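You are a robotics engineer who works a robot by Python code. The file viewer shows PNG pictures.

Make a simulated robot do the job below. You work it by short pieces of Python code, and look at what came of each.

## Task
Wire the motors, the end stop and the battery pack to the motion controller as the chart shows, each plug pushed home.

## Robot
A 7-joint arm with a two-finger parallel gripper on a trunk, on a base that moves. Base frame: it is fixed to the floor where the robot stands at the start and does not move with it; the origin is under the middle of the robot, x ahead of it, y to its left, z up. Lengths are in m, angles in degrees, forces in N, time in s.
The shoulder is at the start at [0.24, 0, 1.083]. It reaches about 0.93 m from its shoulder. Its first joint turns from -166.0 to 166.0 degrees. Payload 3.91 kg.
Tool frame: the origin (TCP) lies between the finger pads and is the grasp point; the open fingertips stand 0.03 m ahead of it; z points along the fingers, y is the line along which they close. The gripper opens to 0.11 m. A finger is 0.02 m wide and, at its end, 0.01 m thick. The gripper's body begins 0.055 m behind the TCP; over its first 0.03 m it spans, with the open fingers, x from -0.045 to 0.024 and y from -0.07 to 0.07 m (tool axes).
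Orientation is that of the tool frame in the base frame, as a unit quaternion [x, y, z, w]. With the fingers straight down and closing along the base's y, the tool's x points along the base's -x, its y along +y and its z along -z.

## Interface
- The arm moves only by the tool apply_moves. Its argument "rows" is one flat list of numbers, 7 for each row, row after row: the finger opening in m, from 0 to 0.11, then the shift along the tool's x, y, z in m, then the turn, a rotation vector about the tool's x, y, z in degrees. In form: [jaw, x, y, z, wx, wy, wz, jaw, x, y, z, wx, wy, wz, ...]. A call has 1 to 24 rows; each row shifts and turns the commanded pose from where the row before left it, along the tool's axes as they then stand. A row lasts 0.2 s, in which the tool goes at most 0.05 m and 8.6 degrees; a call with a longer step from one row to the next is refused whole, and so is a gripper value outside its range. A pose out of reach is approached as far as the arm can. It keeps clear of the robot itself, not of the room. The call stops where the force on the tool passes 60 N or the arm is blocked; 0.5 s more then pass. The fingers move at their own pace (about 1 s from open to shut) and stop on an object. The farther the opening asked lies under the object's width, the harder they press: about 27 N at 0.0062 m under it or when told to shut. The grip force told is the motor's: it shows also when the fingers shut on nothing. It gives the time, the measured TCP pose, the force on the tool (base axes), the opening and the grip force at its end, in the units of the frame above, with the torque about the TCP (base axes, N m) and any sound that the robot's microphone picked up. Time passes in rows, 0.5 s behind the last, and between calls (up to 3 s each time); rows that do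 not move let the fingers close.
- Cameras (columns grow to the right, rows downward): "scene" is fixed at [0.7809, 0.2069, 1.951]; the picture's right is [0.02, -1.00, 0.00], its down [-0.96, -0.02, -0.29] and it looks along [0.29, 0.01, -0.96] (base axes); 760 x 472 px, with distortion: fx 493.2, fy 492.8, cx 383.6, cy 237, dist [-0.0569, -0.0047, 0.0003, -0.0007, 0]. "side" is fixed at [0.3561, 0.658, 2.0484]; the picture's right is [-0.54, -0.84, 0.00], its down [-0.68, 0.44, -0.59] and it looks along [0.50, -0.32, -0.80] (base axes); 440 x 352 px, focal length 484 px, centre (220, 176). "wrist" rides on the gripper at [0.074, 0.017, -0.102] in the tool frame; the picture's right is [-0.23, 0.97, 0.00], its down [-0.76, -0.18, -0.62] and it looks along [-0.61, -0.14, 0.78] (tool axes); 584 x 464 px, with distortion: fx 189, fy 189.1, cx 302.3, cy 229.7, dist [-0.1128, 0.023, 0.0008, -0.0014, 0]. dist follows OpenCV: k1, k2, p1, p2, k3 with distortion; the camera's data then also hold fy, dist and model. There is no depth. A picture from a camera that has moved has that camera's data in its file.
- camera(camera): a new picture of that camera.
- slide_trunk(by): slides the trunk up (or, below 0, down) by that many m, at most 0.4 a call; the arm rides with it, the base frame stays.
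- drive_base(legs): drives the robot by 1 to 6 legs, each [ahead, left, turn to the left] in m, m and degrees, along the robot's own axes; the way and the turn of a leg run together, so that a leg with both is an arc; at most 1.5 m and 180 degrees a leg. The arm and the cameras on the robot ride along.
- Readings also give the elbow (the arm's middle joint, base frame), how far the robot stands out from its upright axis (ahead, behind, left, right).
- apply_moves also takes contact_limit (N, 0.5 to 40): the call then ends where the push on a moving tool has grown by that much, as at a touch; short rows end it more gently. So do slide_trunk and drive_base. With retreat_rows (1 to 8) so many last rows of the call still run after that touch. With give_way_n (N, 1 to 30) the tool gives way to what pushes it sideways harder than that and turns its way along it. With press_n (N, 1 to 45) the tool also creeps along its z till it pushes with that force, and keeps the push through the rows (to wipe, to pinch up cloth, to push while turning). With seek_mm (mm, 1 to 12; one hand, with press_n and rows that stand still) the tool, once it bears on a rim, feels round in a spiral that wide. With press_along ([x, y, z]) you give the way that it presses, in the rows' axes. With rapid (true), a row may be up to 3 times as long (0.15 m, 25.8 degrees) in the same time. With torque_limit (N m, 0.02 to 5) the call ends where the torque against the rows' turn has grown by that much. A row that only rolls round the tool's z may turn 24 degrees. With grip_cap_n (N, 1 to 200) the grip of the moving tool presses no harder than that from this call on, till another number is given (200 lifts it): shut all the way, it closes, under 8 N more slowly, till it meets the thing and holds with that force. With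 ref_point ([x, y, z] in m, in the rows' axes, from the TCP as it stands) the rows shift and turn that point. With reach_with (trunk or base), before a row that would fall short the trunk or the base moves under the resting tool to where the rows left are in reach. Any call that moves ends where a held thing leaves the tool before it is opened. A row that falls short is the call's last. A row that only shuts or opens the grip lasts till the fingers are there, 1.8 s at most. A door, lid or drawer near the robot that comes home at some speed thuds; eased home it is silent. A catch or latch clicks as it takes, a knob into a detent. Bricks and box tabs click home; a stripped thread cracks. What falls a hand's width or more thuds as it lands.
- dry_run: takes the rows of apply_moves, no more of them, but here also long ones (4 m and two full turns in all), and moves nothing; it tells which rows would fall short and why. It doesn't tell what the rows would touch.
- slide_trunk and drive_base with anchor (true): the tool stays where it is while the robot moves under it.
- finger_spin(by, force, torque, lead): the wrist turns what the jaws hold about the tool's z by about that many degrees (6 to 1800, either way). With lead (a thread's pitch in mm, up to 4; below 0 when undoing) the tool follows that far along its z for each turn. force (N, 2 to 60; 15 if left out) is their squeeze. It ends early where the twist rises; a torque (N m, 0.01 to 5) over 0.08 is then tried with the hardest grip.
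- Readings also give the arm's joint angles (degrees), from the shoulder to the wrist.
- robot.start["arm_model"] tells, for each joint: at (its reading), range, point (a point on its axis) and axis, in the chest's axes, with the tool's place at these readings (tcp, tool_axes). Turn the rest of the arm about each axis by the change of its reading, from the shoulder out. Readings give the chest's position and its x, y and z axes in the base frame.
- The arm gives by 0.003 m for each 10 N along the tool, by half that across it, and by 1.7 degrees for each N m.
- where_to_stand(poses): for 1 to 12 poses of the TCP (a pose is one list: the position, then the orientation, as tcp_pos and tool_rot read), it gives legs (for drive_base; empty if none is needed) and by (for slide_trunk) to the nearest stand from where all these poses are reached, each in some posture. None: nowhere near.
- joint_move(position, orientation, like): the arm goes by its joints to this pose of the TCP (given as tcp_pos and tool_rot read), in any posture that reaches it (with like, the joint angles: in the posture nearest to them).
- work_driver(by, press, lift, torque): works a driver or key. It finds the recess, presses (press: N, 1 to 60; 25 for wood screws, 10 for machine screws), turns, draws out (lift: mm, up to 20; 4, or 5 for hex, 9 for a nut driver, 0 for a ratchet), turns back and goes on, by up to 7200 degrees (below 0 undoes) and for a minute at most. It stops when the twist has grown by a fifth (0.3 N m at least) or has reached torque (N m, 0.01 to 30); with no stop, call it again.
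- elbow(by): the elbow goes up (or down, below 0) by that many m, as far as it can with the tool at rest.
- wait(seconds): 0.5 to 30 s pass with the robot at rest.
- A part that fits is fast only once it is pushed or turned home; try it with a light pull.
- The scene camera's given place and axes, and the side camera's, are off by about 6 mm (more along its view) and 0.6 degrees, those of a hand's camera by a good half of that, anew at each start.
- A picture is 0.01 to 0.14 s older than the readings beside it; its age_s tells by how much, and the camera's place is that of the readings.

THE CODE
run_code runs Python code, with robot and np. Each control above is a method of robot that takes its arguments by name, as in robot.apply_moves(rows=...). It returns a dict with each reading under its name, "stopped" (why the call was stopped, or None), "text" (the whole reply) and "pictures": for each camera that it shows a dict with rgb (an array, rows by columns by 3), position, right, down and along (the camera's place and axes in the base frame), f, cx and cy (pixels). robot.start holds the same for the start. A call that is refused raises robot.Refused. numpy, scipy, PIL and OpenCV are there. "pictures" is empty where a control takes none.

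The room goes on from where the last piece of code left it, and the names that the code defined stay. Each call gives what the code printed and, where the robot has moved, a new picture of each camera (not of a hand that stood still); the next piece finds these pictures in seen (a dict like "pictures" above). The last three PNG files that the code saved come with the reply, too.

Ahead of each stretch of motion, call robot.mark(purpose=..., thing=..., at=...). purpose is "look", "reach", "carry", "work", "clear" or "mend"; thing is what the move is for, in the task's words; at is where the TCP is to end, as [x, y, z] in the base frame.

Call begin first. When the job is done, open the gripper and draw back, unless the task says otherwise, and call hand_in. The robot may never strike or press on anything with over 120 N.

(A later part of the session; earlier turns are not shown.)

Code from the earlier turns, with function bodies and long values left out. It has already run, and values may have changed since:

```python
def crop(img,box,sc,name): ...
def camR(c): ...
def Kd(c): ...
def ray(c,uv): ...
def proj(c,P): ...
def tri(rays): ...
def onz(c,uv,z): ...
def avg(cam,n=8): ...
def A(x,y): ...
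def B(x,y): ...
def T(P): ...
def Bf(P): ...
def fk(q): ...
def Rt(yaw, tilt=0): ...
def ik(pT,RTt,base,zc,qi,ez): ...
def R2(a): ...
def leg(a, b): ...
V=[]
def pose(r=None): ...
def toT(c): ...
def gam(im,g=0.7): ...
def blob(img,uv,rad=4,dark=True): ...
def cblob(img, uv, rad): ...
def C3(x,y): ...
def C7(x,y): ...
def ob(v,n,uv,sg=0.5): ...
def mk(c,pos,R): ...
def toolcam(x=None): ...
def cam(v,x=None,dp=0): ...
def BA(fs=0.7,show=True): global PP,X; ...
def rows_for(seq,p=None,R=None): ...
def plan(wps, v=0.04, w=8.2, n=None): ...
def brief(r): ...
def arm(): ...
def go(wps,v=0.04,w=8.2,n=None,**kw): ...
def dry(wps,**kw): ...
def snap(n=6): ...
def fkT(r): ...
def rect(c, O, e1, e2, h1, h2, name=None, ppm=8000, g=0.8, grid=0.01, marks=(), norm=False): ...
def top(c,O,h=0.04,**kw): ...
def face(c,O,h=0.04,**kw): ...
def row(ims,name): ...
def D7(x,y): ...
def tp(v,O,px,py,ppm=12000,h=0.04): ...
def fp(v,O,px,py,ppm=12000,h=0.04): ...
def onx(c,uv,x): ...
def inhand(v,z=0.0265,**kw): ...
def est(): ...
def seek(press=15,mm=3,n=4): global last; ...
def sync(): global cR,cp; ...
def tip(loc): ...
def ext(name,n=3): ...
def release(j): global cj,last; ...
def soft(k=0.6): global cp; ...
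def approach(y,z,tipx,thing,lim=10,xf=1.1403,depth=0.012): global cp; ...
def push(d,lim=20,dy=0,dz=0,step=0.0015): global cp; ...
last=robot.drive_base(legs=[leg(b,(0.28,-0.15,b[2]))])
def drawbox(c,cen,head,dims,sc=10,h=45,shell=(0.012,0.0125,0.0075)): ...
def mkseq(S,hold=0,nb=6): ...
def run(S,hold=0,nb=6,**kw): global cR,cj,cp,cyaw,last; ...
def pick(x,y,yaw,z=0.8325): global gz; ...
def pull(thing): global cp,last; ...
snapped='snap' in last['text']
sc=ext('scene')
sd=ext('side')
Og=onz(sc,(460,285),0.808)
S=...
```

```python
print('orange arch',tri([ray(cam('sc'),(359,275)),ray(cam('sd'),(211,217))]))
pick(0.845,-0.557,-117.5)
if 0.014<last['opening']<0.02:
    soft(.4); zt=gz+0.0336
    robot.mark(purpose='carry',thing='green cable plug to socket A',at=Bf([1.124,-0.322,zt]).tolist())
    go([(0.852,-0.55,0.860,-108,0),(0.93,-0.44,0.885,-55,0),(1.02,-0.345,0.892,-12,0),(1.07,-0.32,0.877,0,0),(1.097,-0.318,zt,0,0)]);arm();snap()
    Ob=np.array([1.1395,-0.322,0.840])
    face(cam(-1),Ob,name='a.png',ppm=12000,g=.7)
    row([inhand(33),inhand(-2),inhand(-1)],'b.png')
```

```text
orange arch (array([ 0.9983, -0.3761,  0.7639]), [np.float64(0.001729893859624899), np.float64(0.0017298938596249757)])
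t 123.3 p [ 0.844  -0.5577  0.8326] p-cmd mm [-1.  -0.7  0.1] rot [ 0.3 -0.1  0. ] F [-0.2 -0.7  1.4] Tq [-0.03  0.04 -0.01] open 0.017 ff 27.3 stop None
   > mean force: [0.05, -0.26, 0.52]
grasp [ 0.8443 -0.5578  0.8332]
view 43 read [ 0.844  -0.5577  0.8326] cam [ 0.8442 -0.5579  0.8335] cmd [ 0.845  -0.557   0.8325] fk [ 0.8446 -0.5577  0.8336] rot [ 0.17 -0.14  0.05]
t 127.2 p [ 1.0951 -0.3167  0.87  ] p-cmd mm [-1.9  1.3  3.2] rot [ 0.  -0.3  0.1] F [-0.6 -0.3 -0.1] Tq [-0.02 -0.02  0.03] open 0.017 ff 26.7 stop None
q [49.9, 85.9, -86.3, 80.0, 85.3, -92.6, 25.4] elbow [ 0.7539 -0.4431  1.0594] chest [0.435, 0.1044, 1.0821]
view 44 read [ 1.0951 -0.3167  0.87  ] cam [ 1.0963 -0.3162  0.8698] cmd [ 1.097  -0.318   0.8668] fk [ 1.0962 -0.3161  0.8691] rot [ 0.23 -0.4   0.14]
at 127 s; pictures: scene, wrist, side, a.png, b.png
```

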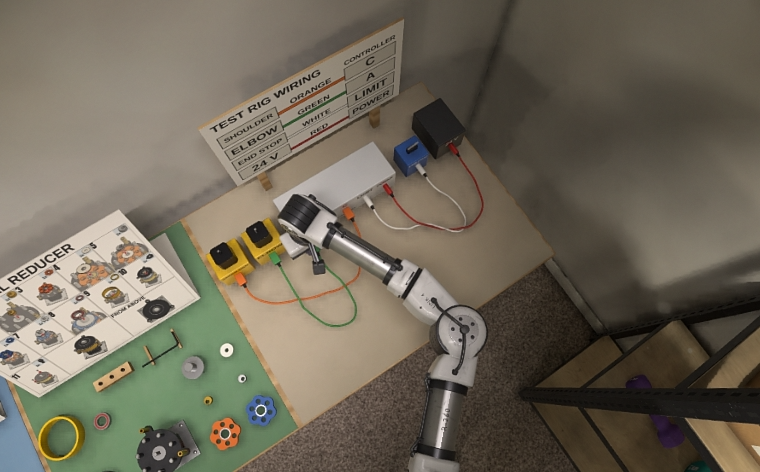

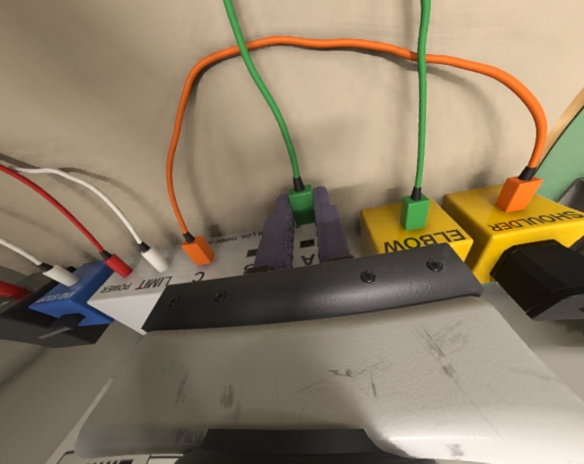

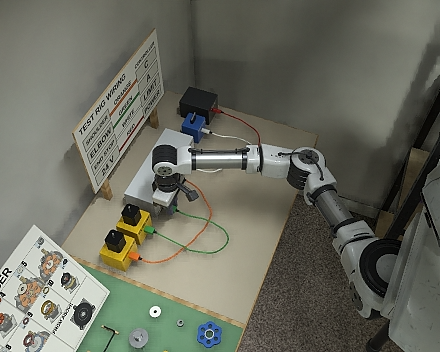

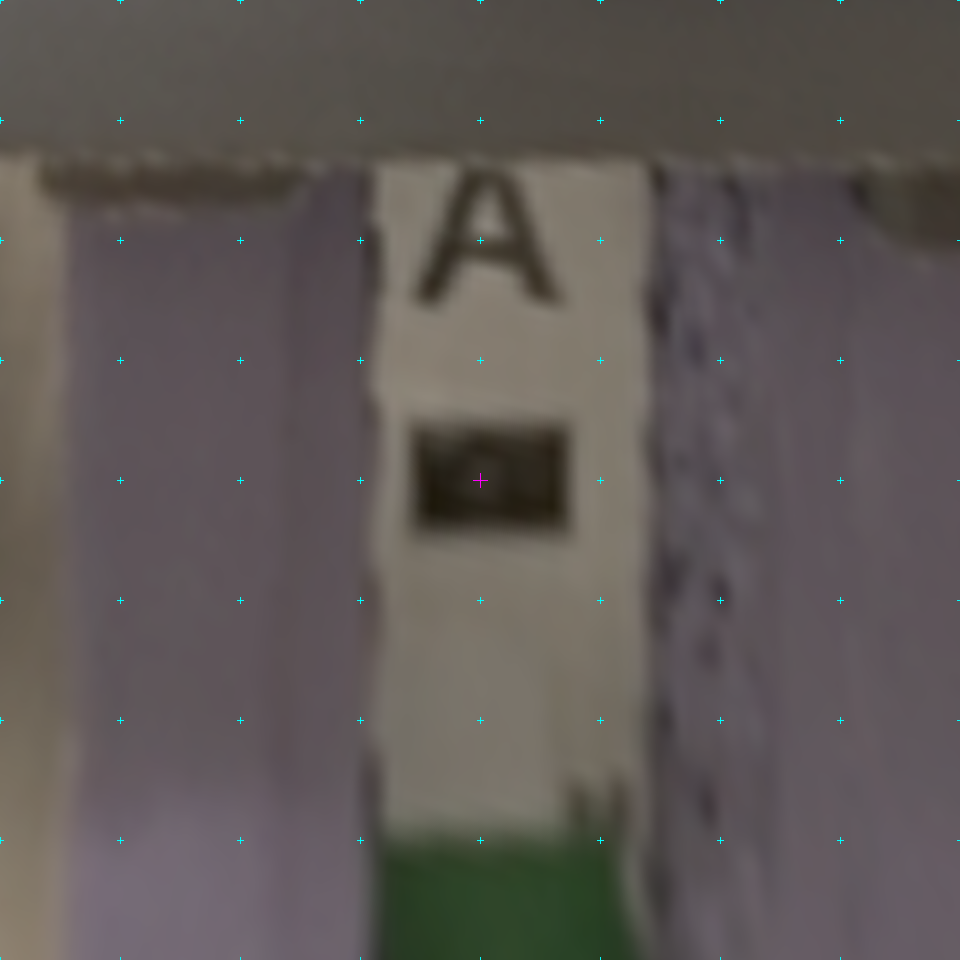

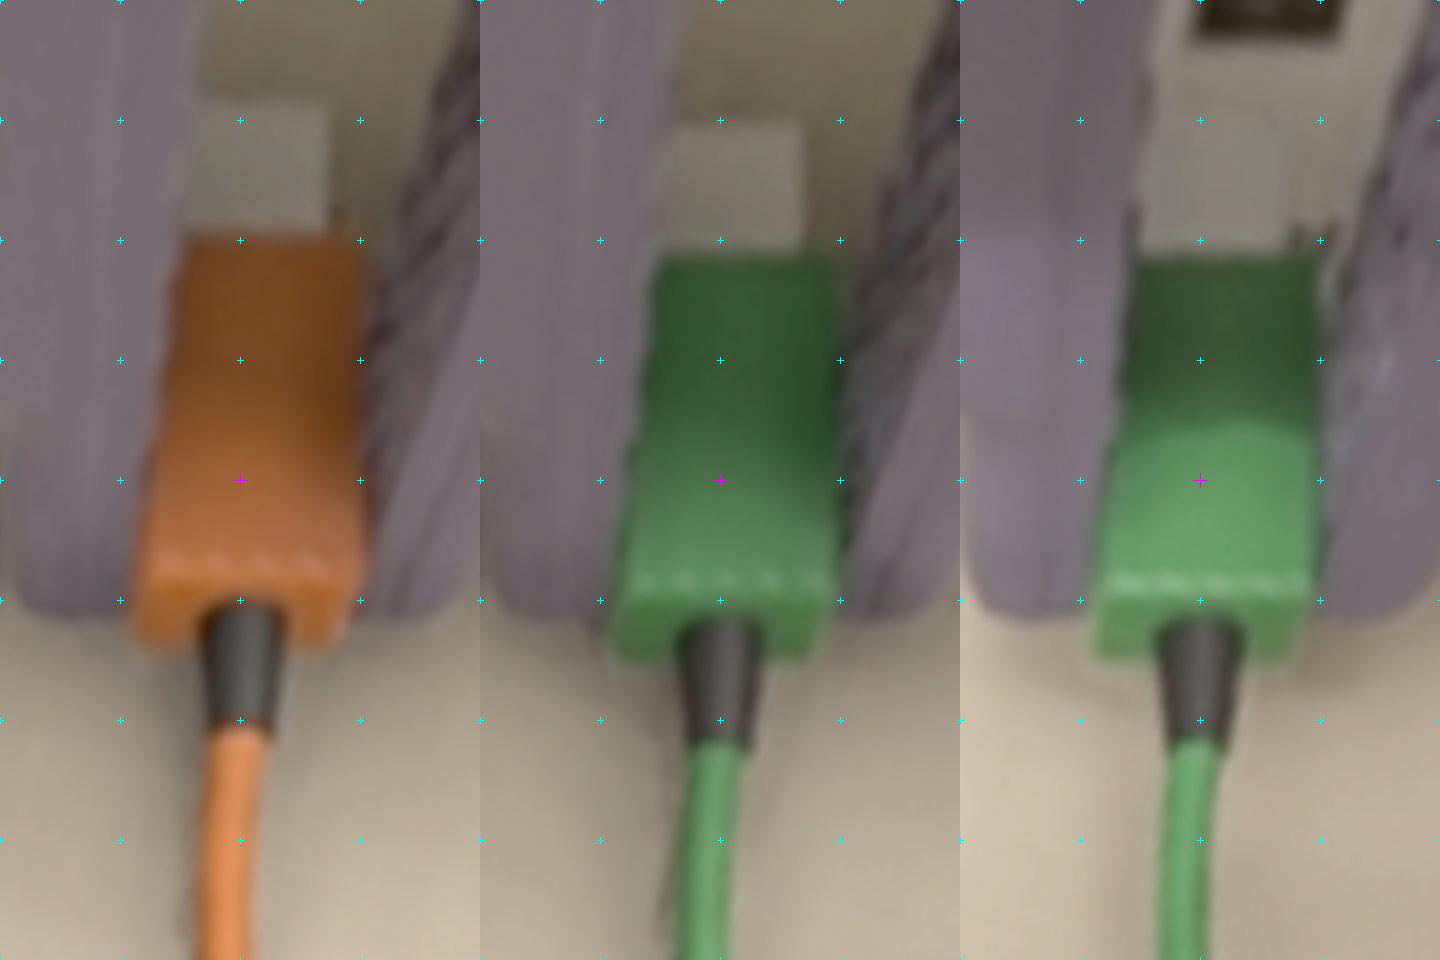

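```python
approach(-0.3227,0.8666,0.028,'green cable plug into socket A',lim=16,xf=1.140,depth=0.012)
snapped='snap' in last['text']
snap(); row([inhand(-2),inhand(-1)],'a.png')
if snapped: pull('green cable plug in socket A')
```

```text
t 128.1 p [ 1.106  -0.3233  0.8654] p-cmd mm [-0.  -0.6 -1.2] rot [ 0.2 -0.3  0.1] F [-0.1  0.3 -0.3] Tq [0.01 0.02 0.  ] open 0.017 ff 26.7 stop None
pre [ 1.1059 -0.3228  0.8661]
t 130.7 p [ 1.1241 -0.3221  0.8673] p-cmd mm [-3.8  0.6  0.7] rot [0.3 0.5 0.2] F [-13.3   1.    0.4] Tq [0.02 0.3  0.09] open 0.017 ff 27.0 stop None
   > heard: snap
est [ 1.1248 -0.3233  0.8673] depth mm 12.8
view 45 read [ 1.1241 -0.3221  0.8673] cam [ 1.1248 -0.3238  0.8674] cmd [ 1.1279 -0.3227  0.8666] fk [ 1.1256 -0.3238  0.8671] rot [0.38 0.52 0.26]
t 132.1 p [ 1.1237 -0.3221  0.867 ] p-cmd mm [1.6 0.6 0.4] rot [ 0.2 -0.5  0.2] F [ 4.6  1.1 -0.9] Tq [ 0.03 -0.06  0.03] open 0.0169 ff 26.8 stop None
pulled mm [-0.4  0.1 -0.3]
at 132 s; pictures: scene, wrist, side, a.png
```

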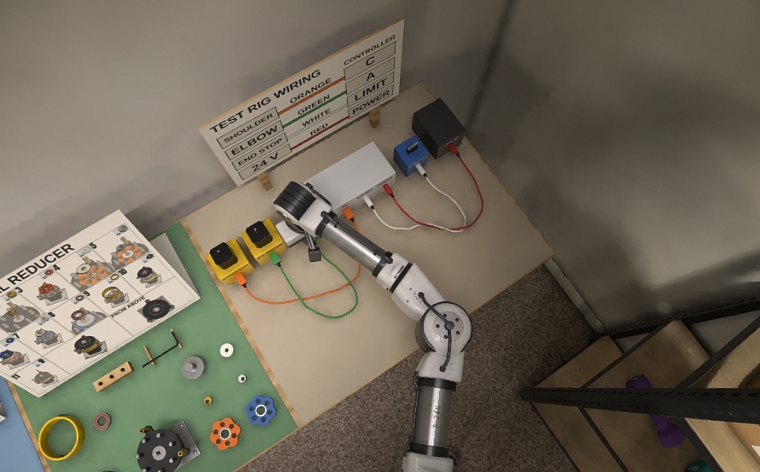

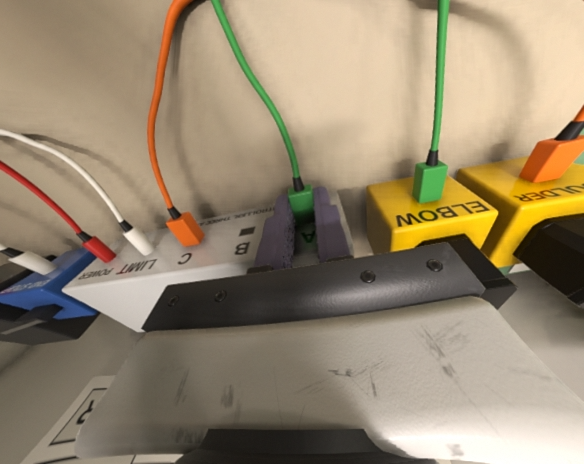

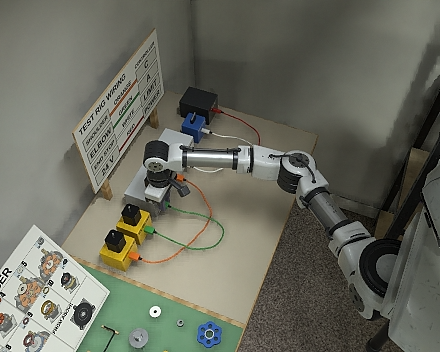

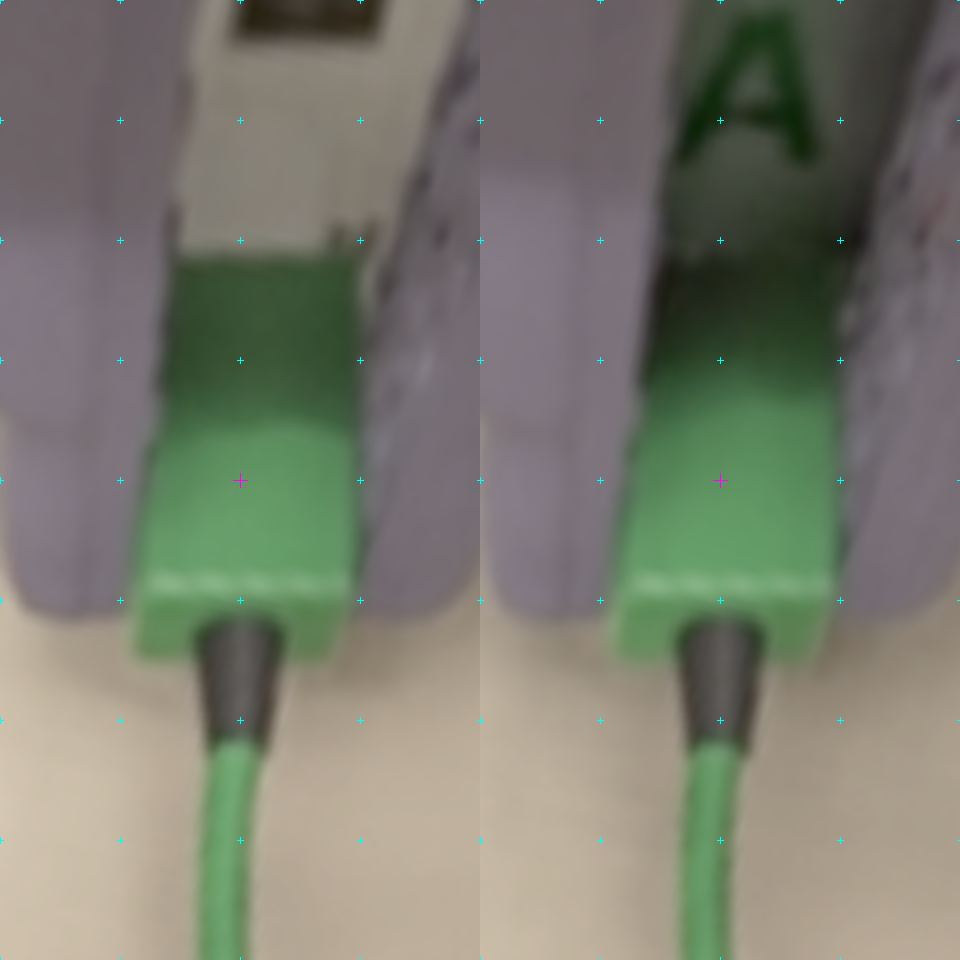

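```python
robot.mark(purpose='clear',thing='green cable plug in socket A',at=Bf([0.99,-0.33,1.01]).tolist())
release(0.032); snap()
run(plan([(1.118,-0.323,0.897,0,.032),(0.99,-0.33,1.01,0,.11)]),hold=2);snap()
sc=ext('scene',6);sd=ext('side',6)
rect(sc,(1.12,-0.44,0.8405),(0,-1,0),(1,0,0),.36,.07,name='a.png',ppm=2500,grid=0)
crop(gam(V[-1]['rgb'],.8),(0,60,584,330),3,'b.png')
crop(sc['rgb'],(0,0,600,472),2,'c.png')
```

```text
t 133.3 p [ 1.1237 -0.3221  0.8669] p-cmd mm [1.6 0.6 0.3] rot [ 0.2 -0.5  0.2] F [ 0.3  0.1 -0.4] Tq [-0.02  0.03 -0.02] open 0.0318 ff 0.1 stop None
   > mean force: [0.01, 0.41, -0.14]
sync [ 1.1241 -0.3229  0.8664]
view 46 read [ 1.1237 -0.3221  0.8669] cam [ 1.1244 -0.3231  0.8662] cmd [ 1.1241 -0.3229  0.8664] fk [ 1.1243 -0.3236  0.866 ] rot [0. 0. 0.]
t 135.1 p [ 0.9894 -0.3305  1.0117] p-cmd mm [-0.6 -0.5  1.7] rot [-0.   0.3 -0.3] F [-1.  -0.3 -0.7] Tq [ 0.02 -0.02 -0.02] open 0.1102 ff 0.1 stop None
view 47 read [ 0.9894 -0.3305  1.0117] cam [ 0.9887 -0.3291  1.0132] cmd [ 0.99 -0.33  1.01] fk [ 0.9888 -0.3309  1.0112] rot [-0.13  0.3  -0.37]
at 135 s; pictures: scene, wrist, side, a.png, b.png, c.png
```

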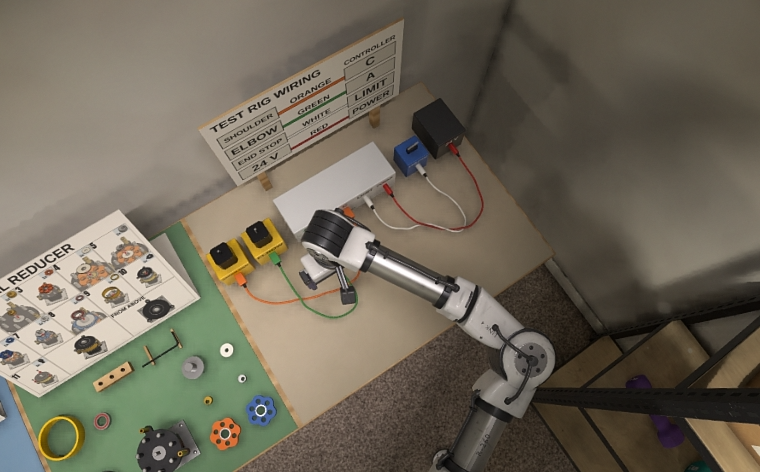

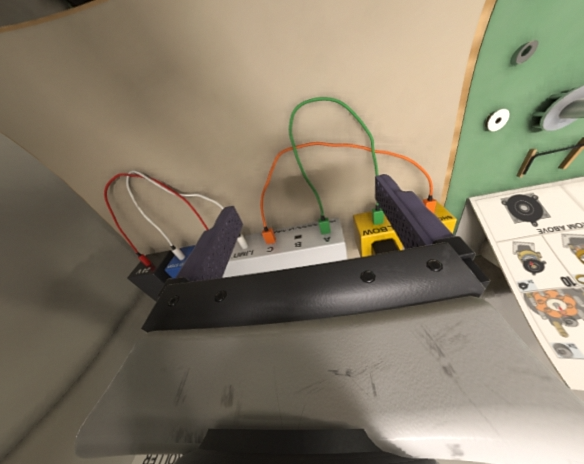

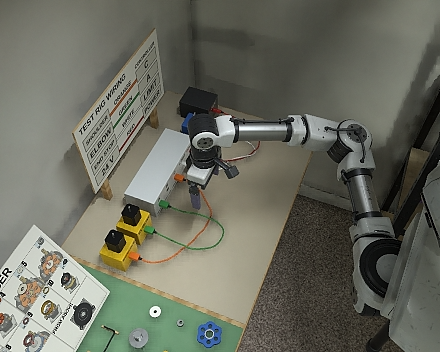

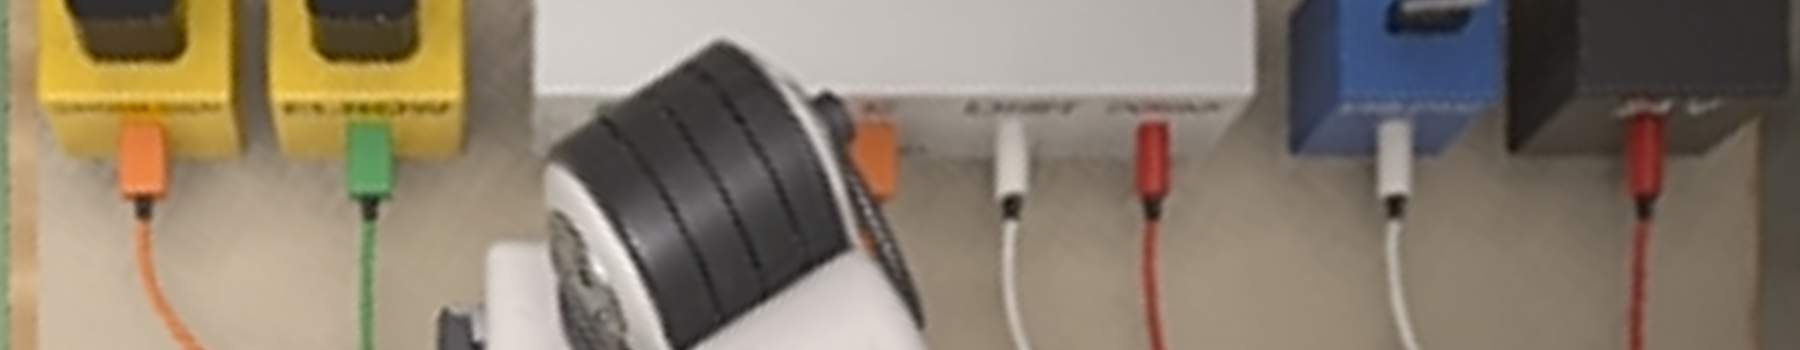

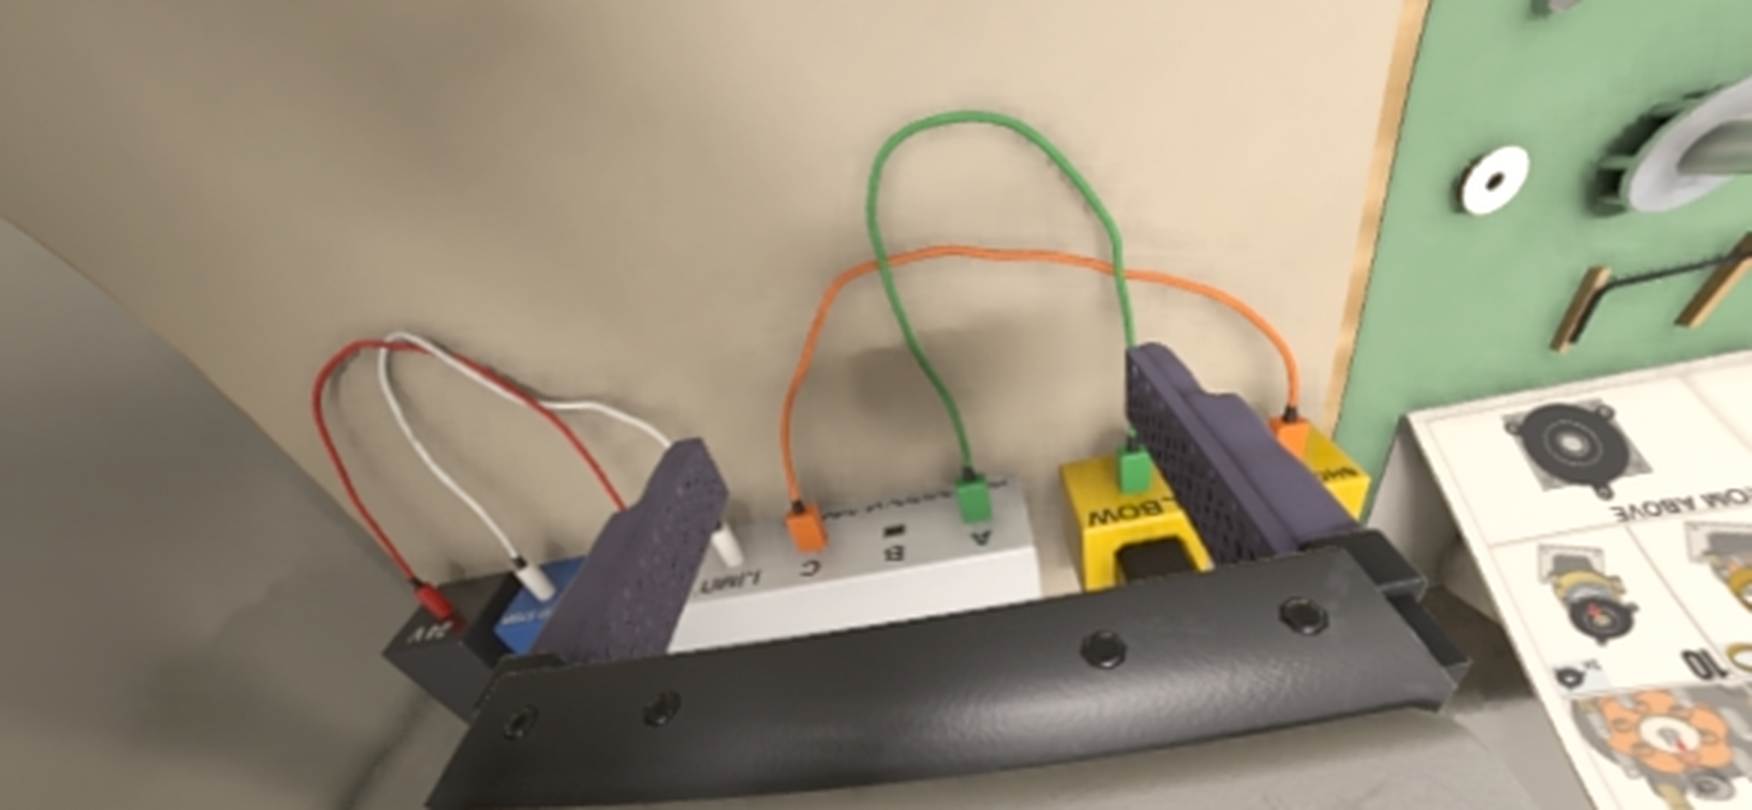

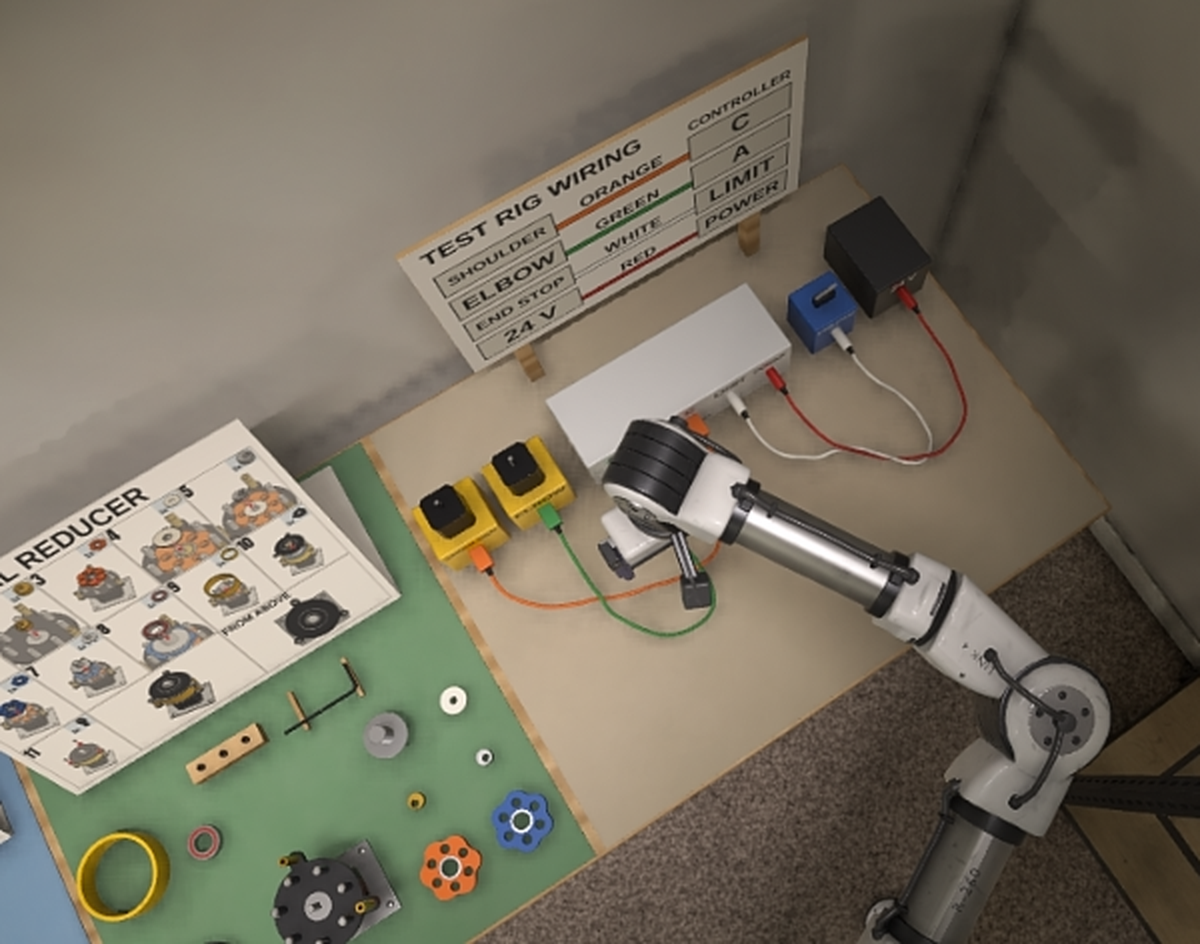

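Request:
hand_in()

```text
Handed in.
```

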